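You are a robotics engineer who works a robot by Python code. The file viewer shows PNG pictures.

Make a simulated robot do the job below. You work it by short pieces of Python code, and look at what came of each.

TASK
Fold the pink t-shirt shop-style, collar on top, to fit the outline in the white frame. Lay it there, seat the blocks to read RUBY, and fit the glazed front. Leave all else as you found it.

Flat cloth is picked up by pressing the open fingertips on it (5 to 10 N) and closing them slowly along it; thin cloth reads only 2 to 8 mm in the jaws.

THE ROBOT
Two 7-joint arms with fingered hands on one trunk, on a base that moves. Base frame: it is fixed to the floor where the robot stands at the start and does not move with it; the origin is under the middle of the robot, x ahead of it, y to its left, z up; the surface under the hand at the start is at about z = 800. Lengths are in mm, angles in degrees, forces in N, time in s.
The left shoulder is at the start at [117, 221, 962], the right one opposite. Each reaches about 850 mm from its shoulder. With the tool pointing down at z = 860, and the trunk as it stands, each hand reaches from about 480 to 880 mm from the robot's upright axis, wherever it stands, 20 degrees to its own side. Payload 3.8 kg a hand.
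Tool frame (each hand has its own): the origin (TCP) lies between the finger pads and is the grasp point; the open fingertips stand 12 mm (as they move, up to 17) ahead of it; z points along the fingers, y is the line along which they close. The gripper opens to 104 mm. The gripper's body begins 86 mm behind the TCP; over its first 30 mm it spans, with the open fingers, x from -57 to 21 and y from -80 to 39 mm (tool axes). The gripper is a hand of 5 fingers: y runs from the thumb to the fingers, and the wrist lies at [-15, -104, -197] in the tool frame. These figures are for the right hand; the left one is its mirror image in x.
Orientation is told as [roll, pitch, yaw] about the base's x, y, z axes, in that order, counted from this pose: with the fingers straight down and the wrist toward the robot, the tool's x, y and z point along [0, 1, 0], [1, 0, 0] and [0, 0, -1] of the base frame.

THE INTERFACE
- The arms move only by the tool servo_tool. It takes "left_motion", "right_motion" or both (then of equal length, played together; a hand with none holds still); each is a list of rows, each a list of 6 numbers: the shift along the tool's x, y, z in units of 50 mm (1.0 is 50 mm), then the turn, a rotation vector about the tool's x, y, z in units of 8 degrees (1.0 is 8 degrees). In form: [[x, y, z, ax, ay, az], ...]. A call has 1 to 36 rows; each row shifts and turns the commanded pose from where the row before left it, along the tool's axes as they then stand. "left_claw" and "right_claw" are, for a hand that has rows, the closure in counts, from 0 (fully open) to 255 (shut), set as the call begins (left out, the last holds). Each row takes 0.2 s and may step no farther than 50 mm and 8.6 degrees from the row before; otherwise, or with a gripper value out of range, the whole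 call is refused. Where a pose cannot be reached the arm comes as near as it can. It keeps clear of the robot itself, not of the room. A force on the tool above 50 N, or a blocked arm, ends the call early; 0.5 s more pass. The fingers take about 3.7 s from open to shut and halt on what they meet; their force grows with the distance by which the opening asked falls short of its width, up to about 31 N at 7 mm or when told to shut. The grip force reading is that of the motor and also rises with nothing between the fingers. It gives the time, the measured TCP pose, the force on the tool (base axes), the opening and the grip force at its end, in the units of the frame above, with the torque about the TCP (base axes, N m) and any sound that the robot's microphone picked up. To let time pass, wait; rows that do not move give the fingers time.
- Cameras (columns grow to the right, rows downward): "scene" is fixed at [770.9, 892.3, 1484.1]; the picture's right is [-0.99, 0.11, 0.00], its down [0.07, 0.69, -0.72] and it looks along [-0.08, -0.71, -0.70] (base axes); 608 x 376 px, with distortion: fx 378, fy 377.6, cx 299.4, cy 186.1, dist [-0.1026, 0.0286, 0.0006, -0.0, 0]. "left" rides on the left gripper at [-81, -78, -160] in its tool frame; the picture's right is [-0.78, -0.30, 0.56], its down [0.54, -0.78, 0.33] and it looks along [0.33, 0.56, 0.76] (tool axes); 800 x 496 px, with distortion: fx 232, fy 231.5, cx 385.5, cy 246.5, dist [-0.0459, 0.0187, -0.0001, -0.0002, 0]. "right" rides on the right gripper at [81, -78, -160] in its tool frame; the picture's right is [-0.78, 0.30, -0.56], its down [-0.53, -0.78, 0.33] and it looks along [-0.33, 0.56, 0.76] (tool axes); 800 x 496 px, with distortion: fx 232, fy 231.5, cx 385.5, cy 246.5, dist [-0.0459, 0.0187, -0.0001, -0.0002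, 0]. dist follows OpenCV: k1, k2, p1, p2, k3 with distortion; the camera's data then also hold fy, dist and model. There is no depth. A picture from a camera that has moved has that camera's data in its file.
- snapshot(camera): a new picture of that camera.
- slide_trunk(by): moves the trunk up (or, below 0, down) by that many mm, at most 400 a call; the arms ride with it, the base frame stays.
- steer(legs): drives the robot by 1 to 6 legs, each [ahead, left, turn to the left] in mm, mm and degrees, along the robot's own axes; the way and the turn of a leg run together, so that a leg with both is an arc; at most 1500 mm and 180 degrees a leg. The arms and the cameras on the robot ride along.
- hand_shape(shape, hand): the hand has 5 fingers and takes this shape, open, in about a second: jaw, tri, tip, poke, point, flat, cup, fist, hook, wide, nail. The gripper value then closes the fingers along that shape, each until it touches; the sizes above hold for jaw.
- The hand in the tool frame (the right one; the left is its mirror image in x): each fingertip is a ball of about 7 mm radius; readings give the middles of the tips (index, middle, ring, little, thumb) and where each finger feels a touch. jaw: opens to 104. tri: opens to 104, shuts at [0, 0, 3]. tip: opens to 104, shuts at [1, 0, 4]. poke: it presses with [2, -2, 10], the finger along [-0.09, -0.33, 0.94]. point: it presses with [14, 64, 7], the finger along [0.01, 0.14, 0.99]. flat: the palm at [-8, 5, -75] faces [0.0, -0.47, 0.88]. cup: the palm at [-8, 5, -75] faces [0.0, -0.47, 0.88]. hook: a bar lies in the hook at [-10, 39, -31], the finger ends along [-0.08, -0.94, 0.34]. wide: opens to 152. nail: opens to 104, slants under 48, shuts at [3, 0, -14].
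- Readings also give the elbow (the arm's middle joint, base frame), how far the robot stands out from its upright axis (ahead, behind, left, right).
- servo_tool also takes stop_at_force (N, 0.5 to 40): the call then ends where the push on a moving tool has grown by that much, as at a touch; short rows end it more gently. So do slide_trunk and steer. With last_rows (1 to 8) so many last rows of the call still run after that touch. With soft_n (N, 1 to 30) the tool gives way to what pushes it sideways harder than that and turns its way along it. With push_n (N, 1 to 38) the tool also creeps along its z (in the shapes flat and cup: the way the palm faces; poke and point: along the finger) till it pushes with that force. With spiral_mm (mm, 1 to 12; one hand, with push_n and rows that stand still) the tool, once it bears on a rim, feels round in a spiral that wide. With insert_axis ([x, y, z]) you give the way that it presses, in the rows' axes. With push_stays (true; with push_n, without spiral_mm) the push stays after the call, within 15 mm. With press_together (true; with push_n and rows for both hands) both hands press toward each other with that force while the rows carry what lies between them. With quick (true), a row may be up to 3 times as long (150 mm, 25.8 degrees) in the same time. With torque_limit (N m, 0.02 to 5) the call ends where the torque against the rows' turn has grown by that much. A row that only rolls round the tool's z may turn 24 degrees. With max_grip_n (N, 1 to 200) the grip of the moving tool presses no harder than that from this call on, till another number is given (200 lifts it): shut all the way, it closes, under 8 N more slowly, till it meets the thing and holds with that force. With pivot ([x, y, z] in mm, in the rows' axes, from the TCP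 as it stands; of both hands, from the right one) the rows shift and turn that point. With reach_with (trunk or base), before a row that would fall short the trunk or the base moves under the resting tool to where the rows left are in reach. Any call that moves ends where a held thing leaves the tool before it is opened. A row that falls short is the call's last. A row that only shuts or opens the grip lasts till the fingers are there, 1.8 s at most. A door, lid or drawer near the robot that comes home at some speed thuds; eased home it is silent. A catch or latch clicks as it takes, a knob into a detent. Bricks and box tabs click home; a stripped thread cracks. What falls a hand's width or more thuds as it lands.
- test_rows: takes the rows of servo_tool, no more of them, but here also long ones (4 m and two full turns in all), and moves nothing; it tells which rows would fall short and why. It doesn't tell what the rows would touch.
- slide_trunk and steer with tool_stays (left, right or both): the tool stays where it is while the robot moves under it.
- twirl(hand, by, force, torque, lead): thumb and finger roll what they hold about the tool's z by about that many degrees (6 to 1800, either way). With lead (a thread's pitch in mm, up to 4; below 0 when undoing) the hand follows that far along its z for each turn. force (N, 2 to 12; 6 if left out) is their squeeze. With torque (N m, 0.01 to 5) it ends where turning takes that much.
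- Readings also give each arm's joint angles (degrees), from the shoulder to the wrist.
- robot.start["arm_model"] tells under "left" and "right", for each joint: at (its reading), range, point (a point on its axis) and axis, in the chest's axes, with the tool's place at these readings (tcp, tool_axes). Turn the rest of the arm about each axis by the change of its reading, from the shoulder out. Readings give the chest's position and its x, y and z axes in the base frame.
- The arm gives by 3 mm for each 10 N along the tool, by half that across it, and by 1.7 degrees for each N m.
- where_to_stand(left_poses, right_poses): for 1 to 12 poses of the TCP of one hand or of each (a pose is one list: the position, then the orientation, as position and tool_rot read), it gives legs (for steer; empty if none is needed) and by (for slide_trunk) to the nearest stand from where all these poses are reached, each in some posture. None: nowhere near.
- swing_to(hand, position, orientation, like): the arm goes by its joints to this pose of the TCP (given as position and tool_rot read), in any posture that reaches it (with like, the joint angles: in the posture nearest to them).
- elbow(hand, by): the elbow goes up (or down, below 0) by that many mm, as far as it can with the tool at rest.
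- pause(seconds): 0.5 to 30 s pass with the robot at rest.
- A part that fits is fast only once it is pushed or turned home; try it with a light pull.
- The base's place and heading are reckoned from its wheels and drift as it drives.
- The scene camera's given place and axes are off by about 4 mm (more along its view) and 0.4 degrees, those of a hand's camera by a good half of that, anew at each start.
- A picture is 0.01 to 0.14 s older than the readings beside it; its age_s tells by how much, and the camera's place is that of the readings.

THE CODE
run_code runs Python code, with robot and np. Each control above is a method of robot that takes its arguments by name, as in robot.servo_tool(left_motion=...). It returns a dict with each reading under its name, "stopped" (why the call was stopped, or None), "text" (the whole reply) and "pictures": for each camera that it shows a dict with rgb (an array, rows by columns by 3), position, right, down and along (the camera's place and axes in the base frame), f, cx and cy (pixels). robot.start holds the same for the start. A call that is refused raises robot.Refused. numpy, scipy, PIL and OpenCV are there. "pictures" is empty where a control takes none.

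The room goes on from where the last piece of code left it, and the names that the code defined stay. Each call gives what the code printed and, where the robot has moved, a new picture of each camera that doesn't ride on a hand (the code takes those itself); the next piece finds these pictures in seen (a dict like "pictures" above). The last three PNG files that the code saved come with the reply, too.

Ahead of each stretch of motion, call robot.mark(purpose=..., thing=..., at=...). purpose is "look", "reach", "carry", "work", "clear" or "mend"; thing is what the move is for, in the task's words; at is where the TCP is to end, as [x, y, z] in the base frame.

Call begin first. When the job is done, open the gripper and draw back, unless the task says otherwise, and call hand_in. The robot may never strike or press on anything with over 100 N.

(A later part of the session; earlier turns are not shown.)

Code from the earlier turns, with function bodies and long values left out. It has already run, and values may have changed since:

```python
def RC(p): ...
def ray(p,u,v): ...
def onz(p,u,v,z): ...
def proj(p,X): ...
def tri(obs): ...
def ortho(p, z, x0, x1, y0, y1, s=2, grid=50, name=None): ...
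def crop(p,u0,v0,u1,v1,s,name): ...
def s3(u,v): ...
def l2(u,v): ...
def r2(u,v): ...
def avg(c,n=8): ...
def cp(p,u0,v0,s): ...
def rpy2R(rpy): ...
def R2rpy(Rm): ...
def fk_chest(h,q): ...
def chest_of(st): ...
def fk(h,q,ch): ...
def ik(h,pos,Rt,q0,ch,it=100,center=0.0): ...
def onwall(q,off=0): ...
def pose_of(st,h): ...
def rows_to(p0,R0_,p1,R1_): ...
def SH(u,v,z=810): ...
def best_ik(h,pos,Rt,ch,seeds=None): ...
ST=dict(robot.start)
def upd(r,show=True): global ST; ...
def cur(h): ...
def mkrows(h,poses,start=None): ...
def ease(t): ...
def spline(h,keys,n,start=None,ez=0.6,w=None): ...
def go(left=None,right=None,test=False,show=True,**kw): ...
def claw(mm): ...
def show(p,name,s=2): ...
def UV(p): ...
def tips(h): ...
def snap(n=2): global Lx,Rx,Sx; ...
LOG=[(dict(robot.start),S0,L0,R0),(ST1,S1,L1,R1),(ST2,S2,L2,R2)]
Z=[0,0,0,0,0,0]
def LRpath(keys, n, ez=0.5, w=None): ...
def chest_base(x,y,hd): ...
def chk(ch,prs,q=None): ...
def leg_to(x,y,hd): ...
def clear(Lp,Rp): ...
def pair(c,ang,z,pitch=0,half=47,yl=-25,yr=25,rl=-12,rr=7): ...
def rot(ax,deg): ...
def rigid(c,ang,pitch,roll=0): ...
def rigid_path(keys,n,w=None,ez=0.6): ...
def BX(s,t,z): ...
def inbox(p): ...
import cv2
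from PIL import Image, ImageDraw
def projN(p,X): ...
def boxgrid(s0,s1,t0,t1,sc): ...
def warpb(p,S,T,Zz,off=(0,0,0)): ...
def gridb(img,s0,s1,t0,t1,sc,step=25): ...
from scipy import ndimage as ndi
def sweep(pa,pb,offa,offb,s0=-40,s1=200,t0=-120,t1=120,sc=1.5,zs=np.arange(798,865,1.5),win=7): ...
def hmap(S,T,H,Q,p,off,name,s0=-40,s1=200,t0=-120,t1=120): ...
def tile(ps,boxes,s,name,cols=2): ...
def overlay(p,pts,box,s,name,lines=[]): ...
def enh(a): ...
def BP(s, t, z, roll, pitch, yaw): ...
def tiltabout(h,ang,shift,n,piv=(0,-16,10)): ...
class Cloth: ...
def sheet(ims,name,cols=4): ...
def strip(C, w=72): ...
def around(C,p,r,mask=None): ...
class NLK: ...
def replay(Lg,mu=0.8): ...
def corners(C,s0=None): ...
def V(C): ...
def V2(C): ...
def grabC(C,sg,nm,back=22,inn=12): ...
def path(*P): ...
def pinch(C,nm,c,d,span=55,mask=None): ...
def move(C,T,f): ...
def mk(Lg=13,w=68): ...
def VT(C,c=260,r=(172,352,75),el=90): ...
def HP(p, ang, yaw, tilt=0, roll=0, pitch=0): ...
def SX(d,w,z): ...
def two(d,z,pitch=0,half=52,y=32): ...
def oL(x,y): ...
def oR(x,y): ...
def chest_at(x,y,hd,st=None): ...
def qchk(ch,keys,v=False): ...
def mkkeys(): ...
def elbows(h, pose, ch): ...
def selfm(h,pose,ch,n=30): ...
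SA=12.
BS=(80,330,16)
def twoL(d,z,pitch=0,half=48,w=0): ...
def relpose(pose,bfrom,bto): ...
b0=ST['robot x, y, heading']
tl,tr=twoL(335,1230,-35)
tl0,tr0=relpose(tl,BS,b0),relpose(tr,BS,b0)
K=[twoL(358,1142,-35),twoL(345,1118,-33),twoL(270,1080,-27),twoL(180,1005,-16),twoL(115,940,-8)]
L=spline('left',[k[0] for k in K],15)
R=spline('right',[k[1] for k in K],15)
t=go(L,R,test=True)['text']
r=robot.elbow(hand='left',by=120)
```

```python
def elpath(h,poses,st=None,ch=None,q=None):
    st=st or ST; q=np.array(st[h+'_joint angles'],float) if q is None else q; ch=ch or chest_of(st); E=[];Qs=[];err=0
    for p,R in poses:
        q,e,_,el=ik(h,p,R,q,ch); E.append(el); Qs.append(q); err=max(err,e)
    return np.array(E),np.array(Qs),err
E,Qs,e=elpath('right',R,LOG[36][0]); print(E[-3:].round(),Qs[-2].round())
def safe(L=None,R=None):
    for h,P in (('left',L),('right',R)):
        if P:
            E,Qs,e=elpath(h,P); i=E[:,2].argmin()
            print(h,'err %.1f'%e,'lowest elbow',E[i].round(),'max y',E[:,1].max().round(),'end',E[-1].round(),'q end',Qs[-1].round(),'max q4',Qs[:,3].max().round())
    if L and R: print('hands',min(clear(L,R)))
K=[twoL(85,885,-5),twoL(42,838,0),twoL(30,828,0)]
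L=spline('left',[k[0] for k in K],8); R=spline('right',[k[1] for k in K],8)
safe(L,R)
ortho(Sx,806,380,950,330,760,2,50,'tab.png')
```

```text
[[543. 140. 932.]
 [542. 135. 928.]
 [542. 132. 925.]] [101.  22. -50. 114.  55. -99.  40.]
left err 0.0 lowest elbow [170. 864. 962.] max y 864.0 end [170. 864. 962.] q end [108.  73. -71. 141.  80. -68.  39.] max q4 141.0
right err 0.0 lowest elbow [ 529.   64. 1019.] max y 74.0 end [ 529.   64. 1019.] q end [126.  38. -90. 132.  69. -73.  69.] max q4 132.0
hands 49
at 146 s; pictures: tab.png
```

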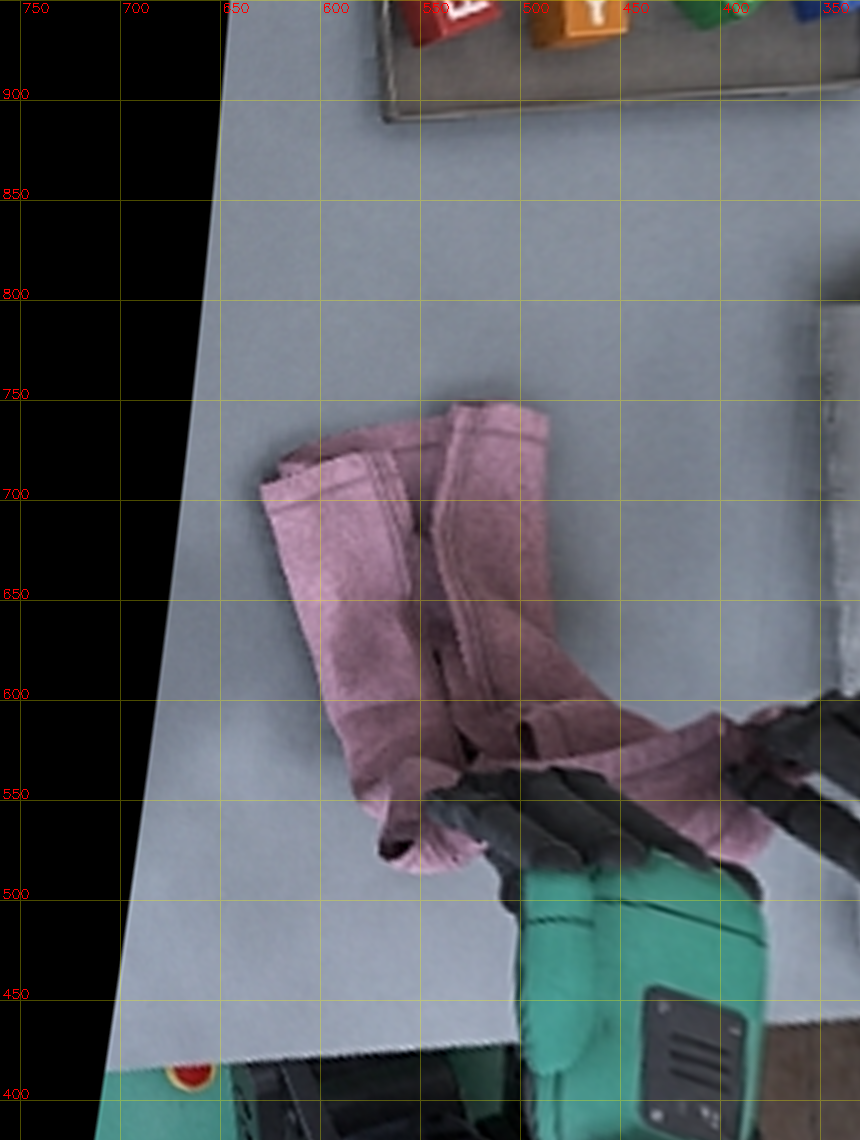

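```python
K=[twoL(200,1030,-20),twoL(290,1125,-33),twoL(365,1150,-38),twoL(402,1146,-40)]
L1_=spline('left',[k[0] for k in K],11); R1_=spline('right',[k[1] for k in K],11)
K2=[twoL(392,1119,-38),twoL(318,1080,-30),twoL(243,1006,-20),twoL(170,930,-10)]
L2_=spline('left',[k[0] for k in K2],13,start=L1_[-1]); R2_=spline('right',[k[1] for k in K2],13,start=R1_[-1])
L=L1_+L2_; R=R1_+R2_
safe(L,R); E,Qs,e=elpath('right',R); print(E[:,2].round(),Qs[:,3].round())
t=go(L,R,test=True)['text']
```

```text
left err 0.0 lowest elbow [258. 838. 978.] max y 841.0 end [258. 838. 978.] q end [114.  55. -66. 113.  79. -71.  26.] max q4 116.0
right err 0.0 lowest elbow [ 531.   83. 1034.] max y 220.0 end [ 531.   83. 1034.] q end [128.  34. -82. 107.  72. -72.  46.] max q4 110.0
hands 49
[1056. 1059. 1064. 1069. 1075. 1080. 1082. 1085. 1085. 1084. 1083. 1078. 1072. 1069. 1068. 1066. 1062. 1057. 1052. 1047. 1043. 1039. 1036. 1034.] [110. 106. 102.  96.  90.  83.  75.  65.  55.  47.  40.  45.  51.  57.  66.  73.  80.  86.  91.  96. 100. 103. 106. 107.]
every row is in reach
left fingertips at the last pose, as now bent (base frame): [[618.0, 588.0, 929.0], [623.0, 605.0, 929.0], [627.0, 620.0, 933.0], [631.0, 635.0, 946.0], [608.0, 599.0, 929.0]]
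right fingertips at the last pose, as now bent (base frame): [[635.0, 506.0, 922.0], [647.0, 492.0, 924.0], [658.0, 482.0, 929.0], [669.0, 472.0, 943.0], [631.0, 491.0, 923.0]]
left_motion max step 41.7 4.1
right_motion max step 41.3 4.0
at 149 s; pictures: scene
```

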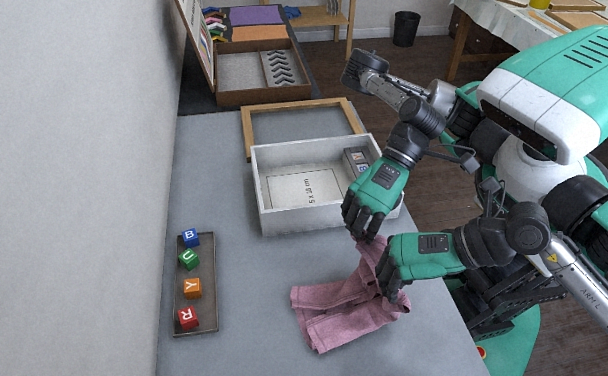

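```python
robot.mark(purpose='mend',thing='pink t-shirt',at=SX(40,48,830).round().tolist())
L1_=spline('left',[k[0] for k in K],14,ez=0.9); R1_=spline('right',[k[1] for k in K],14,ez=0.9)
L=L1_+L2_; R=R1_+R2_
r=go(L,R); snap(2)
ortho(Sx,806,380,950,330,760,2,50,'tab.png')
```

```text
t 155.2 stopped: None
  left [618.4, 593.9, 932.9] [2.4, -10.0, -18.5] F [-0.4, -0.3, -0.1] gap 0.0 gf 30.8 el [257.1, 838.0, 981.9] q [114.8, 54.6, -67.4, 113.1, 79.1, -70.3, 25.8]
  right [638.2, 500.6, 927.0] [-4.9, -8.8, 47.4] F [-0.9, 0.2, 0.4] gap 0.0 gf 30.9 el [528.9, 82.1, 1038.1] q [128.6, 33.6, -83.4, 107.5, 72.2, -70.9, 46.2]
 extra {"left joints allow a turn about the tool's z of": [170.0, -170.0], "right joints allow a turn about the tool's z of": [100.0, -130.0], 'stops so far': 1}
at 156 s; pictures: scene, tab.png
```

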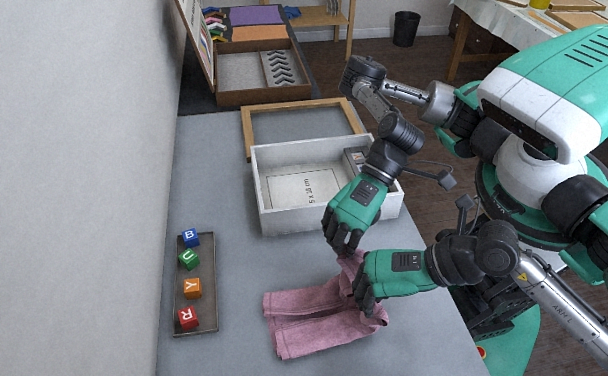

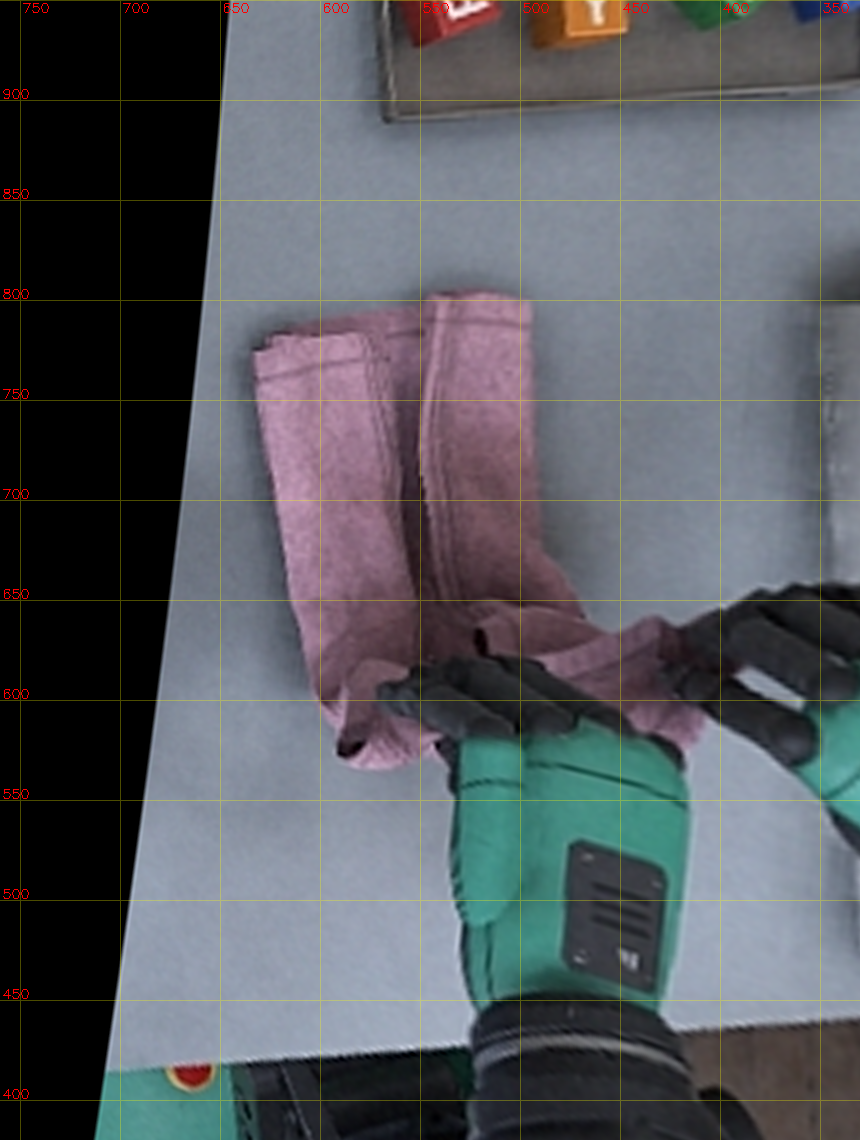

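```python
K=[twoL(135,895,-12,w=2),twoL(108,868,-14,w=3)]
L=spline('left',[k[0] for k in K],4); R=spline('right',[k[1] for k in K],4)
safe(L,R); r=go(L,R)
r=robot.steer(legs=[[-45,3,0]]); upd(r); print(ST['robot x, y, heading'])
K=[twoL(34,826,-18,w=7)]
L=spline('left',[k[0] for k in K],5); R=spline('right',[k[1] for k in K],5)
safe(L,R); t=go(L,R,test=True)['text']
if 'every row' in t:
    r=go(L,R); snap(2)
    ortho(Sx,806,380,950,330,760,2,50,'tab.png'); tile([Lx,Rx],[(300,100,700,496),(100,100,500,496)],2,'p0.png')
```

```text
left err 0.0 lowest elbow [193. 860. 960.] max y 860.0 end [193. 860. 960.] q end [107.  68. -69. 134.  69. -62.  35.] max q4 134.0
right err 0.0 lowest elbow [ 529.   67. 1022.] max y 77.0 end [ 529.   67. 1022.] q end [126.  37. -89. 126.  58. -72.  62.] max q4 126.0
hands 49
t 157.3 stopped: None
  left [556.5, 584.9, 871.1] [4.6, -13.5, -18.8] F [-0.4, -0.7, -0.1] gap 0.0 gf 30.8 el [193.0, 860.1, 959.1] q [106.7, 68.2, -68.4, 134.0, 68.6, -62.7, 35.3]
  right [577.1, 489.7, 864.7] [-7.6, -11.8, 48.1] F [-0.5, 0.1, 0.4] gap 0.0 gf 30.8 el [529.1, 67.1, 1021.1] q [125.8, 36.9, -88.4, 125.7, 58.3, -72.1, 61.9]
 extra {"left joints allow a turn about the tool's z of": [200.0, -130.0], "right joints allow a turn about the tool's z of": [100.0, -210.0], 'stops so far': 1}
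t 158.8 stopped: None
  left [511.4, 575.3, 870.9] [4.6, -13.6, -18.8] F [-0.2, -0.6, -0.2] gap 0.0 gf 31.1 el [146.9, 849.9, 959.1] q [106.7, 68.2, -68.3, 134.0, 68.5, -62.7, 35.3]
  right [532.3, 480.1, 864.3] [-7.6, -11.7, 48.1] F [-0.4, 0.3, 0.2] gap 0.0 gf 30.7 el [484.0, 57.1, 1021.2] q [125.8, 36.9, -88.4, 125.6, 58.4, -72.1, 61.8]
 extra {'stops so far': 1}
[34.9, 317.0, 15.7]
left err 6.5 lowest elbow [108. 855. 947.] max y 855.0 end [108. 855. 947.] q end [ 98.  76. -69. 143.  55. -56.  41.] max q4 143.0
right err 0.0 lowest elbow [ 489.   64. 1005.] max y 64.0 end [ 489.   64. 1005.] q end [123.  36. -94. 133.  45. -75.  72.] max q4 133.0
hands 49
every row is in reach
left fingertips at the last pose, as now bent (base frame): [[485.0, 566.0, 825.0], [489.0, 584.0, 826.0], [492.0, 598.0, 831.0], [494.0, 613.0, 846.0], [474.0, 576.0, 824.0]]
right fingertips at the last pose, as now bent (base frame): [[501.0, 484.0, 819.0], [512.0, 471.0, 821.0], [522.0, 461.0, 828.0], [531.0, 450.0, 842.0], [497.0, 470.0, 818.0]]
left_motion max step 12.9 1.0
right_motion max step 12.9 1.1
t 161.3 stopped: None
  left [483.7, 572.1, 829.7] [6.6, -16.7, -19.4] F [0.0, -0.3, 0.6] gap 0.0 gf 31.0 el [109.1, 855.1, 950.0] q [99.9, 75.6, -70.9, 143.6, 55.8, -56.2, 41.3]
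  right [503.2, 479.7, 822.3] [-9.6, -15.1, 48.6] F [-0.6, -0.6, 1.8] gap 0.0 gf 30.9 el [490.2, 63.9, 1001.1] q [121.5, 35.6, -92.9, 133.3, 44.7, -75.3, 71.3]
 extra {"left joints allow a turn about the tool's z of": [220.0, 0.0], "right joints allow a turn about the tool's z of": [100.0, -230.0], 'stops so far': 1}
at 163 s; pictures: scene, tab.png, p0.png
```

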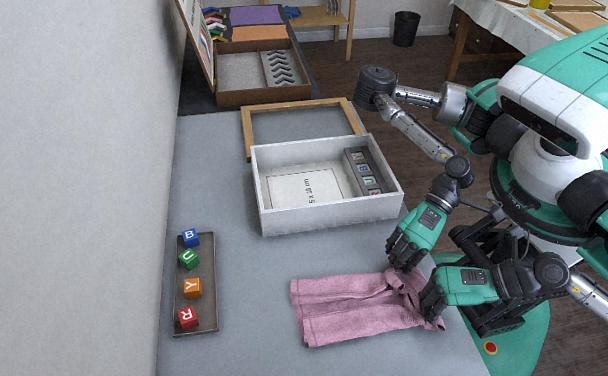

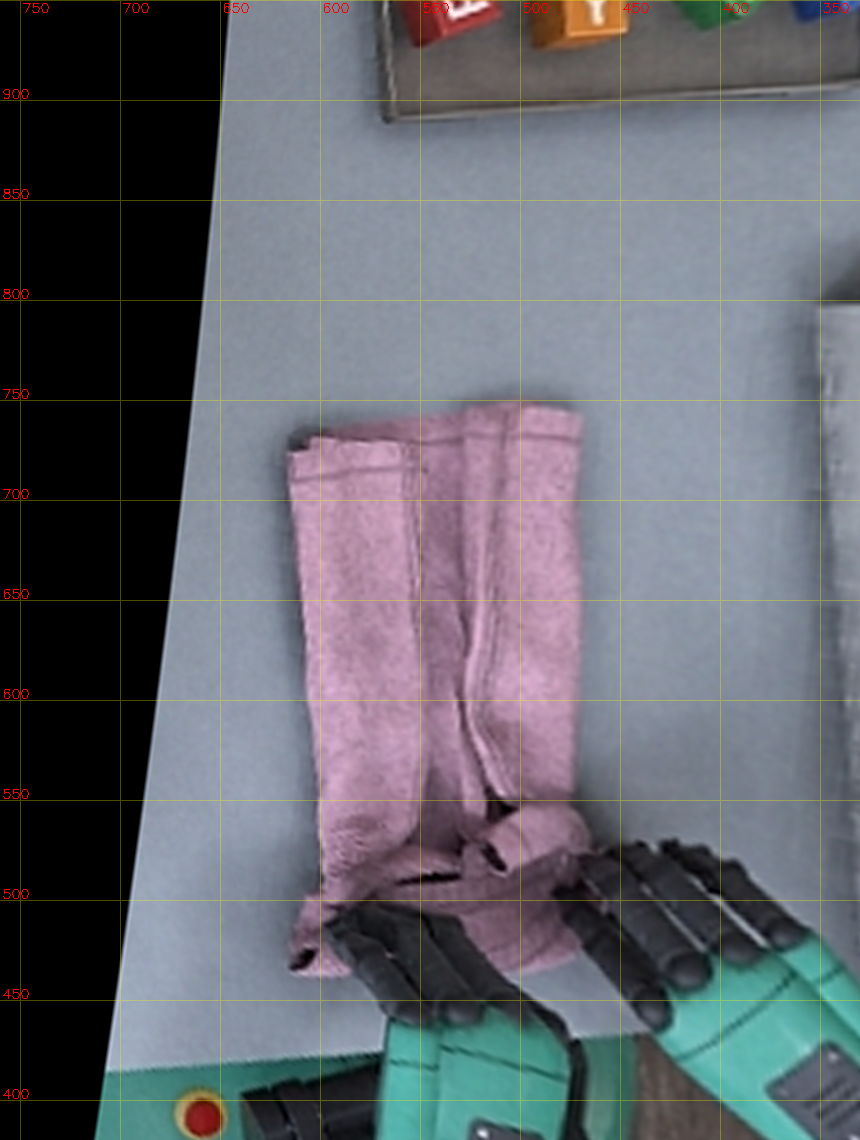

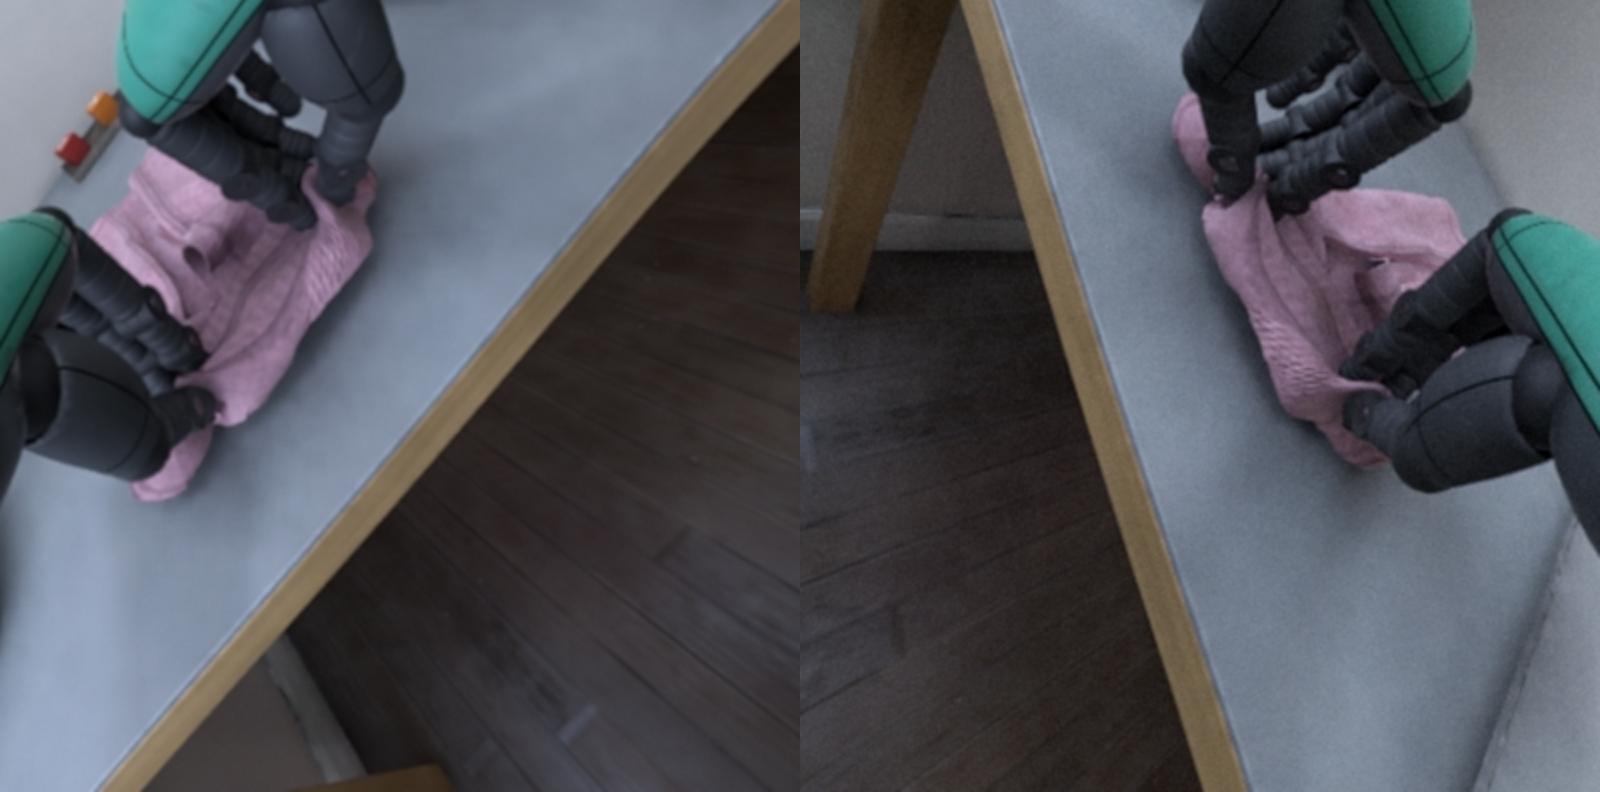

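```python
robot.mark(purpose='clear',thing='pink t-shirt',at=SX(110,80,925).round().tolist())
pl,Rl=cur('left'); pr,Rr=cur('right')
L=[(pl,Rl)]*2+[(pl+[0,0,2],Rl),(pl+[0,0,6],Rl)]; R=[(pr,Rr)]*2+[(pr+[0,0,2],Rr),(pr+[0,0,6],Rr)]
L+=spline('left',[HP(SX(50,62,875),SA,-28,0,-3,-10),HP(SX(105,85,928),SA,-22,0,-3,-3)],6,start=L[-1])
R+=spline('right',[HP(SX(50,-48,869),SA,33,0,1,-10),HP(SX(105,-65,922),SA,25,0,2,-3)],6,start=R[-1])
safe(L,R)
r=go(L,R,left_claw=claw(36),right_claw=claw(36)); snap(4)
ortho(Sx,806,350,850,330,760,2,50,'tab.png'); tile([Lx,Rx],[(300,100,700,496),(100,100,500,496)],2,'p0.png')
```

```text
left err 4.1 lowest elbow [111. 855. 944.] max y 855.0 end [196. 835. 975.] q end [112.  58. -63. 113.  82. -78.  30.] max q4 143.0
right err 0.0 lowest elbow [ 489.   64. 1001.] max y 66.0 end [ 481.   66. 1040.] q end [129.  35. -83. 109.  76. -77.  56.] max q4 133.0
hands 48
t 165.8 stopped: None
  left [546.4, 616.6, 927.6] [-1.7, -4.2, -10.1] F [-0.2, -0.1, -0.1] gap 35.0 gf 0.0 el [193.0, 835.8, 978.9] q [113.6, 58.6, -64.8, 113.7, 82.3, -77.3, 30.5]
  right [577.5, 469.5, 923.0] [0.7, -3.6, 37.0] F [-0.7, -0.2, 0.3] gap 37.0 gf 0.1 el [482.9, 66.0, 1036.1] q [127.8, 34.9, -81.2, 109.2, 75.1, -78.2, 56.1]
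 extra {"left joints allow a turn about the tool's z of": [150.0, -170.0], "right joints allow a turn about the tool's z of": [140.0, -140.0], 'stops so far': 1}
at 166 s; pictures: scene, tab.png, p0.png
```

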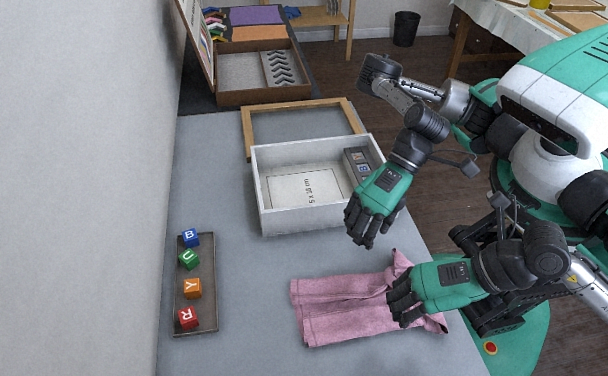

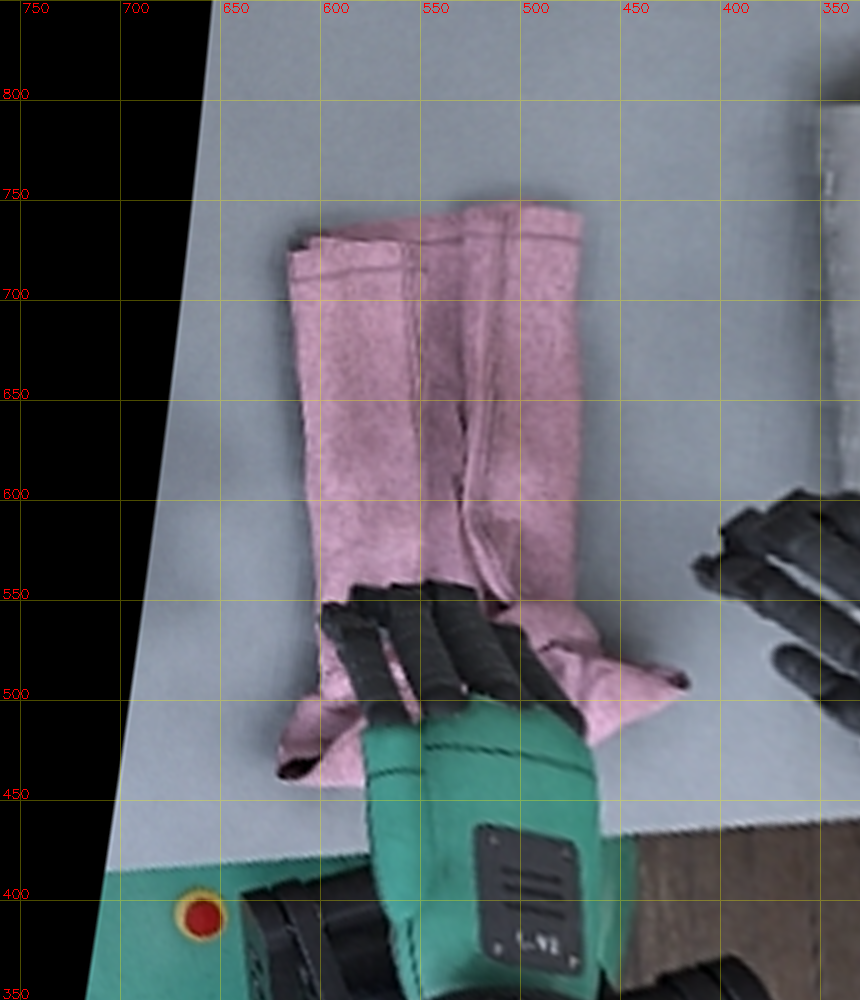

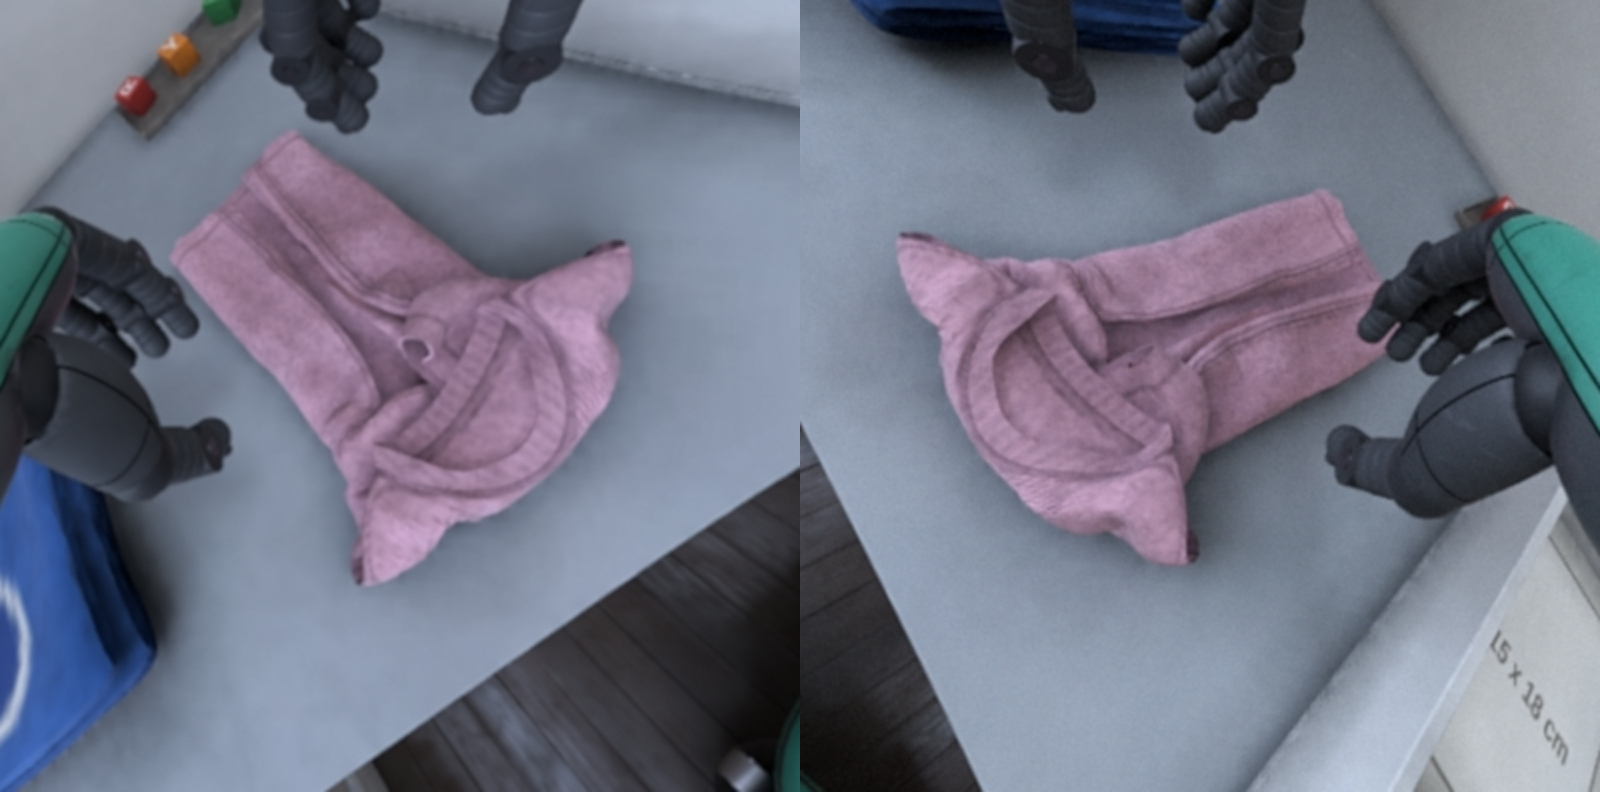

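```python
SA=4.3; P0=np.array([400.,517.5])
def gridS(d0,d1,w0,w1,sc):
    dd=np.arange(d1,d0,-1/sc); ww=np.arange(w1,w0,-1/sc); W,D=np.meshgrid(ww,dd); return D,W
def warpS(p,D,W,Zz,off=(0,0,0)):
    o=SX(0,0,0); X=o+D[...,None]*(SX(1,0,0)-o)+W[...,None]*(SX(0,1,0)-o)+np.array(off); X[...,2]=Zz+off[2]
    u,v=projN(p,X); return cv2.remap(np.asarray(p['rgb']).astype(np.float32),u.astype(np.float32),v.astype(np.float32),cv2.INTER_CUBIC)
def inS(p):
    a=np.radians(SA); q=np.array(p[:2])-P0; return np.round([q@[np.cos(a),np.sin(a)],q@[-np.sin(a),np.cos(a)],p[2]],1)
def gridS_(img,d0,d1,w0,w1,sc,step=25):
    im=Image.fromarray(np.clip(img,0,255).astype(np.uint8)); d=ImageDraw.Draw(im)
    for s in range(int(np.ceil(d0/step))*step,int(d1)+1,step):
        y=(d1-s)*sc; d.text((2,y-5),str(s),fill=(255,255,0))
        for t in range(int(np.ceil(w0/step))*step,int(w1)+1,step):
            x=(w1-t)*sc; d.ellipse([x-1,y-1,x+1,y+1],fill=(0,255,255))
    for t in range(int(np.ceil(w0/step))*step,int(w1)+1,step): d.text(((w1-t)*sc-8,2),str(t),fill=(255,255,0))
    return np.array(im)
def topS(z,d0,d1,w0=-125,w1=125,sc=3,name='top.png',cams=None):
    D,W=gridS(d0,d1,w0,w1,sc); Image.fromarray(np.hstack([gridS_(warpS(p,D,W,z),d0,d1,w0,w1,sc) for p in (cams or (Lx,Rx))])).save(name)
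def heightS(d0,d1,w0=-125,w1=125,win=4,oa=(0,0,2.5),ob=(0,0,-2.5),name='h.png',zs=np.arange(798,865,1.5)):
    sc=1.5; D,W=gridS(d0,d1,w0,w1,sc); C=[]
    def hp(im): g=im.mean(2); return g-ndi.gaussian_filter(g,4*sc)
    f=lambda x: ndi.gaussian_filter(x,win)
    for z in zs:
        A=hp(warpS(Lx,D,W,z,oa)); B=hp(warpS(Rx,D,W,z,ob)); C.append(f(A*B)/np.sqrt(f(A*A)*f(B*B)+1e-6))
    C=ndi.gaussian_filter(np.array(C),(0,2,2)); H=ndi.median_filter(zs[C.argmax(0)],11); Q=C.max(0)
    c=cv2.applyColorMap(np.clip((H-800)/55*255,0,255).astype(np.uint8),cv2.COLORMAP_TURBO)[...,::-1].copy(); c[Q<0.35]=0
    o=warpS(Lx,D,W,H,oa); up=lambda a,i:cv2.resize(a,None,fx=2,fy=2,interpolation=i)
    Image.fromarray(np.hstack([gridS_(up(c,0),d0,d1,w0,w1,3),gridS_(up(o,2),d0,d1,w0,w1,3)])).save(name)
    return lambda d,w:H[int((d1-d)*sc),int((w1-w)*sc)]
topS(828,30,260); Hf=heightS(30,260)
for d in range(200,59,-10): print(d,[int(Hf(d,w))-800 for w in range(100,-101,-20)])
tile([Lx,Rx],[(440,200,640,410),(130,200,330,410)],4,'p0.png')
print(inS(Lx['position']),inS(Rx['position']))
```

```text
200 [58, -2, 10, 10, 8, 5, 1, 8, -2, 53, 2]
190 [10, -1, 10, 13, 7, 7, 2, 4, -2, 56, 20]
180 [11, 1, 11, 8, 7, 8, 10, 4, -1, 49, 46]
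170 [8, 2, 10, 5, 7, 11, 28, 5, -2, 20, 49]
160 [2, 5, 10, 4, 7, 11, 17, 10, -2, 7, -1]
150 [4, 5, 7, 7, 5, 17, 28, 17, -2, 19, 5]
140 [13, 4, 8, 8, 7, 35, 32, 20, 5, 41, 8]
130 [-1, 8, 16, 11, 11, 37, 13, 23, 8, 7, 1]
120 [43, 14, 20, 17, 16, 14, 14, 22, 29, 26, 16]
110 [-2, 14, 22, 19, 16, 17, 1, 19, 28, 31, 22]
100 [26, 11, 23, 25, 52, -2, 10, 19, 32, 25, 5]
90 [8, 20, 26, 29, 19, 17, 17, 20, 17, -2, 17]
80 [22, 29, 29, 31, 28, 19, 19, 22, -1, -2, 55]
70 [23, 26, 31, 31, 26, -2, 13, -2, -1, 25, 4]
60 [17, 26, 16, 23, 32, 64, -2, -2, 2, 25, 8]
[  47.4   37.4 1083.9] [  57.1  -41.9 1078.4]
at 166 s; pictures: top.png, h.png, p0.png
```

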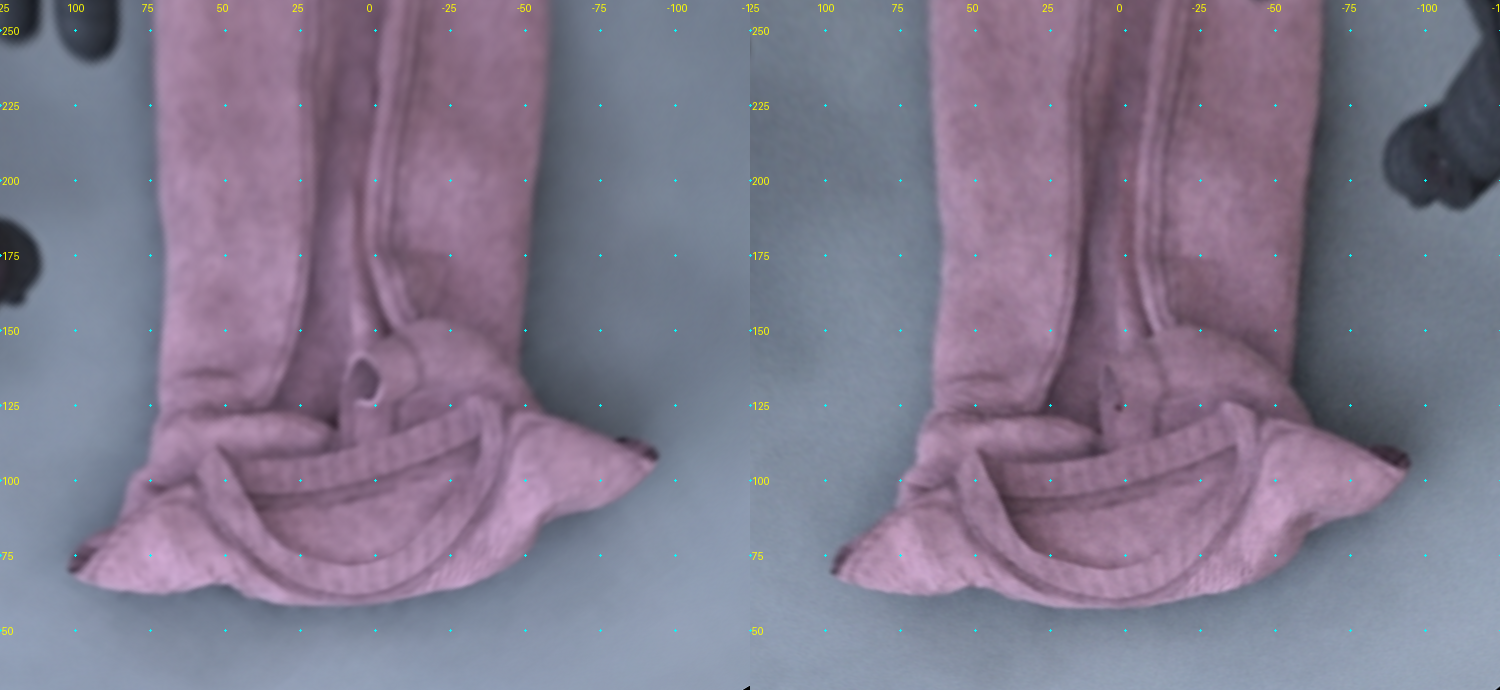

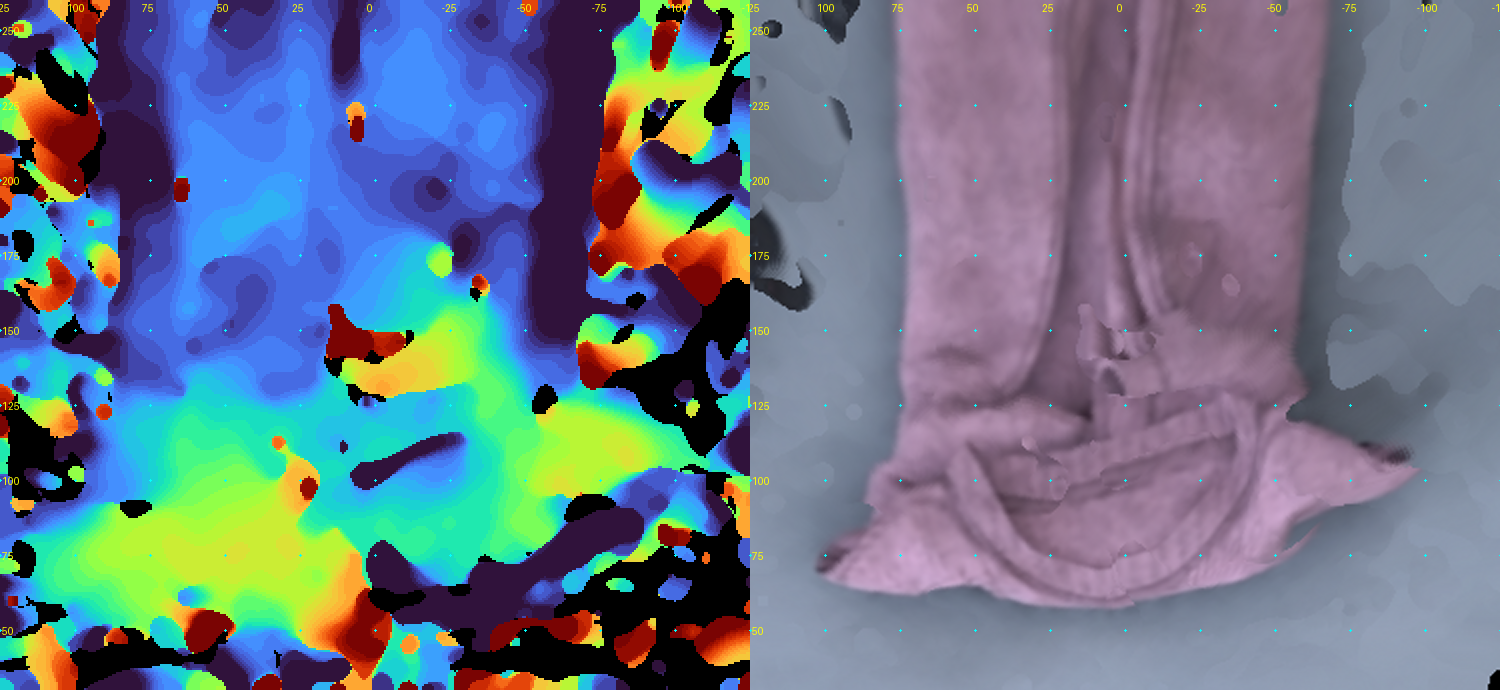

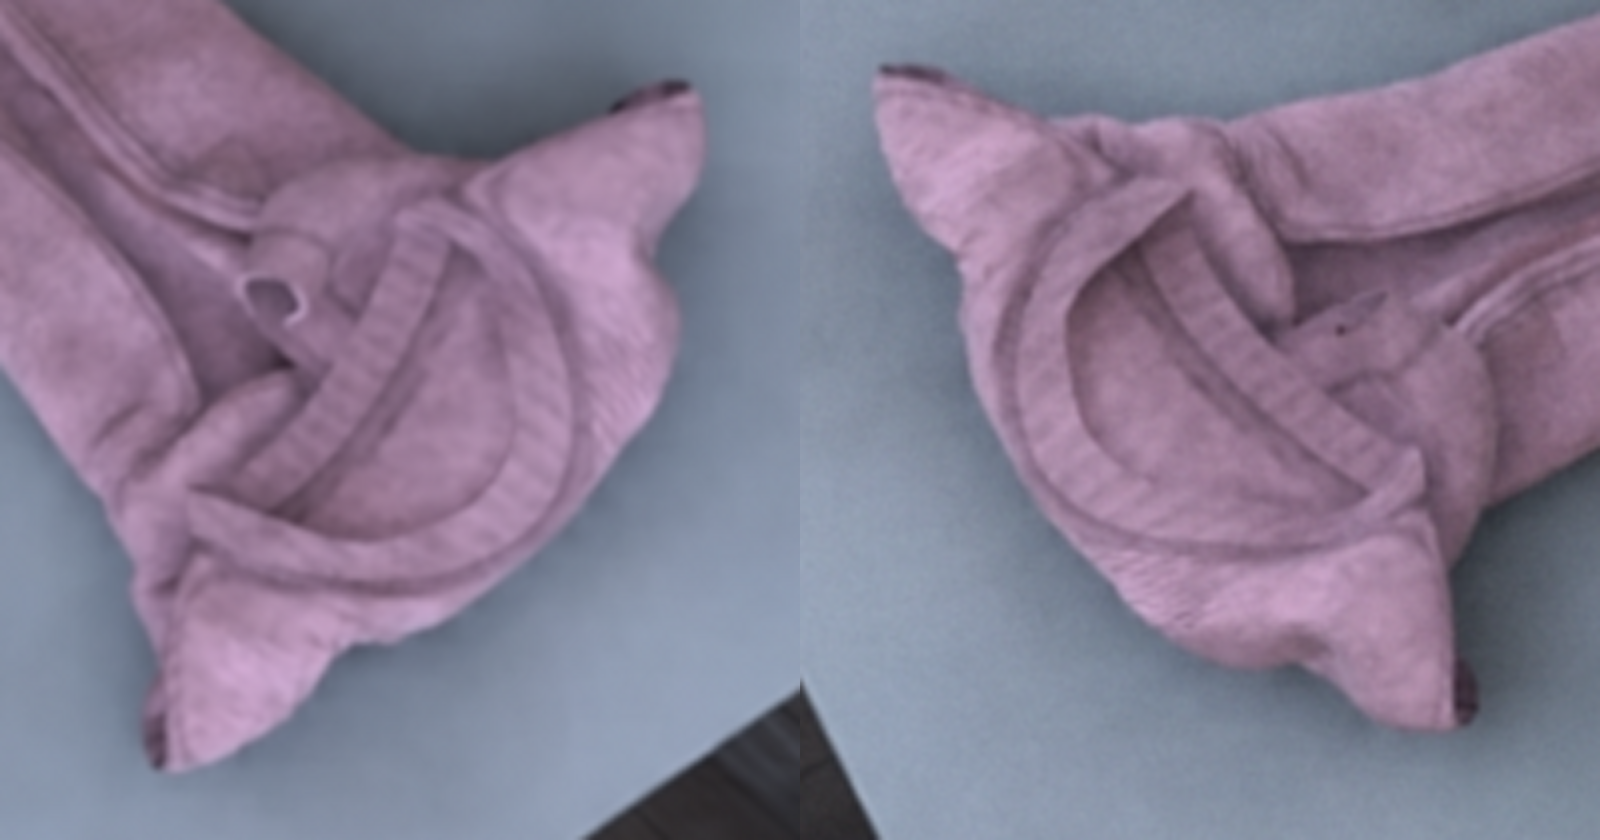

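```python
robot.mark(purpose='mend',thing='pink t-shirt',at=SX(315,4,812).round().tolist())
Rg_=HP(SX(220,4,822),SA,50,0,0,0)
R=spline('right',[HP(SX(185,-20,890),SA,45,0,0,0),HP(SX(218,2,848),SA,50,0,0,0),Rg_],8)
L=spline('left',[HP(SX(140,125,925),SA,-18,0,-3,0)],8)
safe(L,R); print(clear(L,R))
Rd=spline('right',[HP(SX(315,4,812),SA,50,0,0,0)],7,start=HP(SX(220,4,812),SA,50,0,0,0)); E,Qs,e=elpath('right',R+Rd); print(E[-1].round(),Qs[-1].round(),e,E[:,2].min())
t=go(L,R,test=True)['text']
```

```text
left err 0.0 lowest elbow [171. 844. 977.] max y 844.0 end [171. 844. 977.] q end [113.  63. -64. 111.  90. -78.  20.] max q4 114.0
right err 0.0 lowest elbow [500. 125. 979.] max y 125.0 end [500. 125. 979.] q end [115.  24. -84.  91.  74. -64.  32.] max q4 108.0
hands 78
[78, 78, 81, 89, 86, 89, 95, 101]
[499. 170. 970.] [113.  15. -83.  64.  80. -61.  12.] 1.0408507268232267e-06 970.4026499074904
every row is in reach
left fingertips at the last pose, as now bent (base frame): [[553.0, 641.0, 922.0], [557.0, 658.0, 921.0], [561.0, 674.0, 924.0], [568.0, 688.0, 936.0], [505.0, 659.0, 922.0]]
right fingertips at the last pose, as now bent (base frame): [[630.0, 561.0, 818.0], [644.0, 551.0, 818.0], [658.0, 542.0, 822.0], [670.0, 536.0, 834.0], [605.0, 517.0, 819.0]]
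left_motion max step 6.3 0.8
right_motion max step 26.6 4.0
at 166 s; pictures: scene
```

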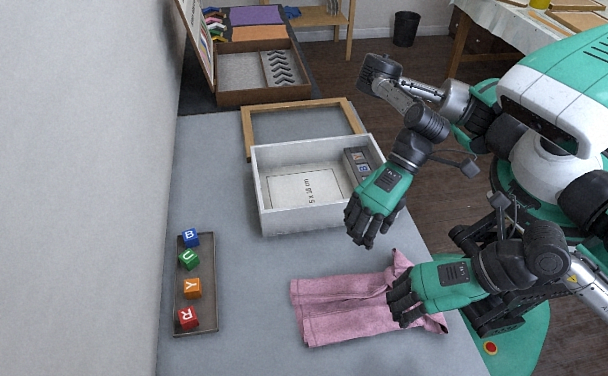

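```python
R=spline('right',[HP(SX(185,-20,890),SA,45,0,0,0),HP(SX(218,2,848),SA,50,0,0,0),HP(SX(220,4,817),SA,50,0,0,0)],8)
r=go(L,R)
r=robot.servo_tool(right_motion=[Z]*4,push_n=4); upd(r)
p,Rr=cur('right'); eS=SX(1,0,0)-SX(0,0,0); eW=SX(0,1,0)-SX(0,0,0)
R=spline('right',[(p+95*eS,Rr)],8)
r=go(None,R,push_n=3)
p,Rr=cur('right')
R=spline('right',[(p+[0,0,35],Rr),HP(SX(270,-60,900),SA,35,0,2,0),HP(SX(215,-85,905),SA,18,0,2,0)],7)
safe(None,R); r=go(None,R); snap(4)
topS(826,120,350); ortho(Sx,806,450,900,380,700,2,50,'tab.png')
```

```text
t 168.0 stopped: None
  left [530.8, 653.5, 925.2] [-2.9, -1.2, -13.6] F [-0.4, -0.2, -0.4] gap 35.0 gf 0.0 el [170.9, 843.8, 974.0] q [112.2, 63.1, -62.6, 110.6, 89.7, -78.6, 20.2]
  right [620.1, 537.9, 817.0] [-0.3, -0.2, 54.0] F [-0.5, -0.2, 0.3] gap 37.0 gf 0.0 el [500.1, 124.0, 986.0] q [117.3, 24.0, -87.4, 91.0, 75.0, -62.5, 33.0]
 extra {"left joints allow a turn about the tool's z of": [110.0, -170.0], "right joints allow a turn about the tool's z of": [90.0, -90.0], 'stops so far': 1}
t 169.2 stopped: None
  left [530.6, 653.2, 925.2] [-2.9, -1.2, -13.6] F [-0.4, -0.3, -0.5] gap 35.0 gf 0.0 el [170.9, 843.8, 974.0] q [112.2, 63.0, -62.6, 110.6, 89.6, -78.6, 20.2]
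  right [620.3, 538.3, 811.5] [-0.3, -0.2, 54.0] F [-0.5, -0.3, 3.2] gap 37.0 gf 0.1 el [500.0, 124.1, 982.9] q [116.7, 24.0, -87.6, 91.1, 74.4, -62.1, 33.2]
 extra {'left_mean force': [-0.34, -0.3, -0.41], 'right_mean force': [-0.44, -0.05, 1.12], "right joints allow a turn about the tool's z of": [90.0, -90.0], 'stops so far': 1}
t 171.3 stopped: None
  left [530.4, 653.2, 925.4] [-2.9, -1.2, -13.6] F [-0.3, -0.3, -0.4] gap 35.0 gf 0.1 el [171.9, 844.0, 973.9] q [112.2, 63.0, -62.6, 110.6, 89.6, -78.6, 20.2]
  right [714.0, 545.6, 811.4] [-0.2, -0.2, 54.1] F [-1.5, 0.0, 2.6] gap 37.0 gf 0.1 el [500.0, 169.0, 971.9] q [113.9, 15.1, -83.7, 64.5, 80.6, -60.2, 12.5]
 extra {"right joints allow a turn about the tool's z of": [90.0, -40.0], 'stops so far': 1}
right err 0.0 lowest elbow [498. 172. 982.] max y 172.0 end [ 482.   69. 1038.] q end [129.  34. -86. 103.  74. -81.  65.] max q4 103.0
t 174.0 stopped: None
  left [530.0, 653.3, 925.5] [-2.9, -1.2, -13.6] F [-0.1, -0.1, -0.1] gap 35.0 gf 0.0 el [169.9, 844.1, 974.9] q [112.1, 63.2, -62.6, 110.8, 89.6, -78.5, 20.2]
  right [620.9, 449.1, 904.6] [1.5, -0.8, 22.4] F [-0.4, 0.1, 0.5] gap 37.0 gf 0.1 el [485.0, 70.9, 1029.9] q [126.9, 34.0, -83.7, 103.4, 72.0, -82.9, 64.2]
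 extra {"right joints allow a turn about the tool's z of": [120.0, -140.0], 'stops so far': 1}
at 174 s; pictures: scene, top.png, tab.png
```

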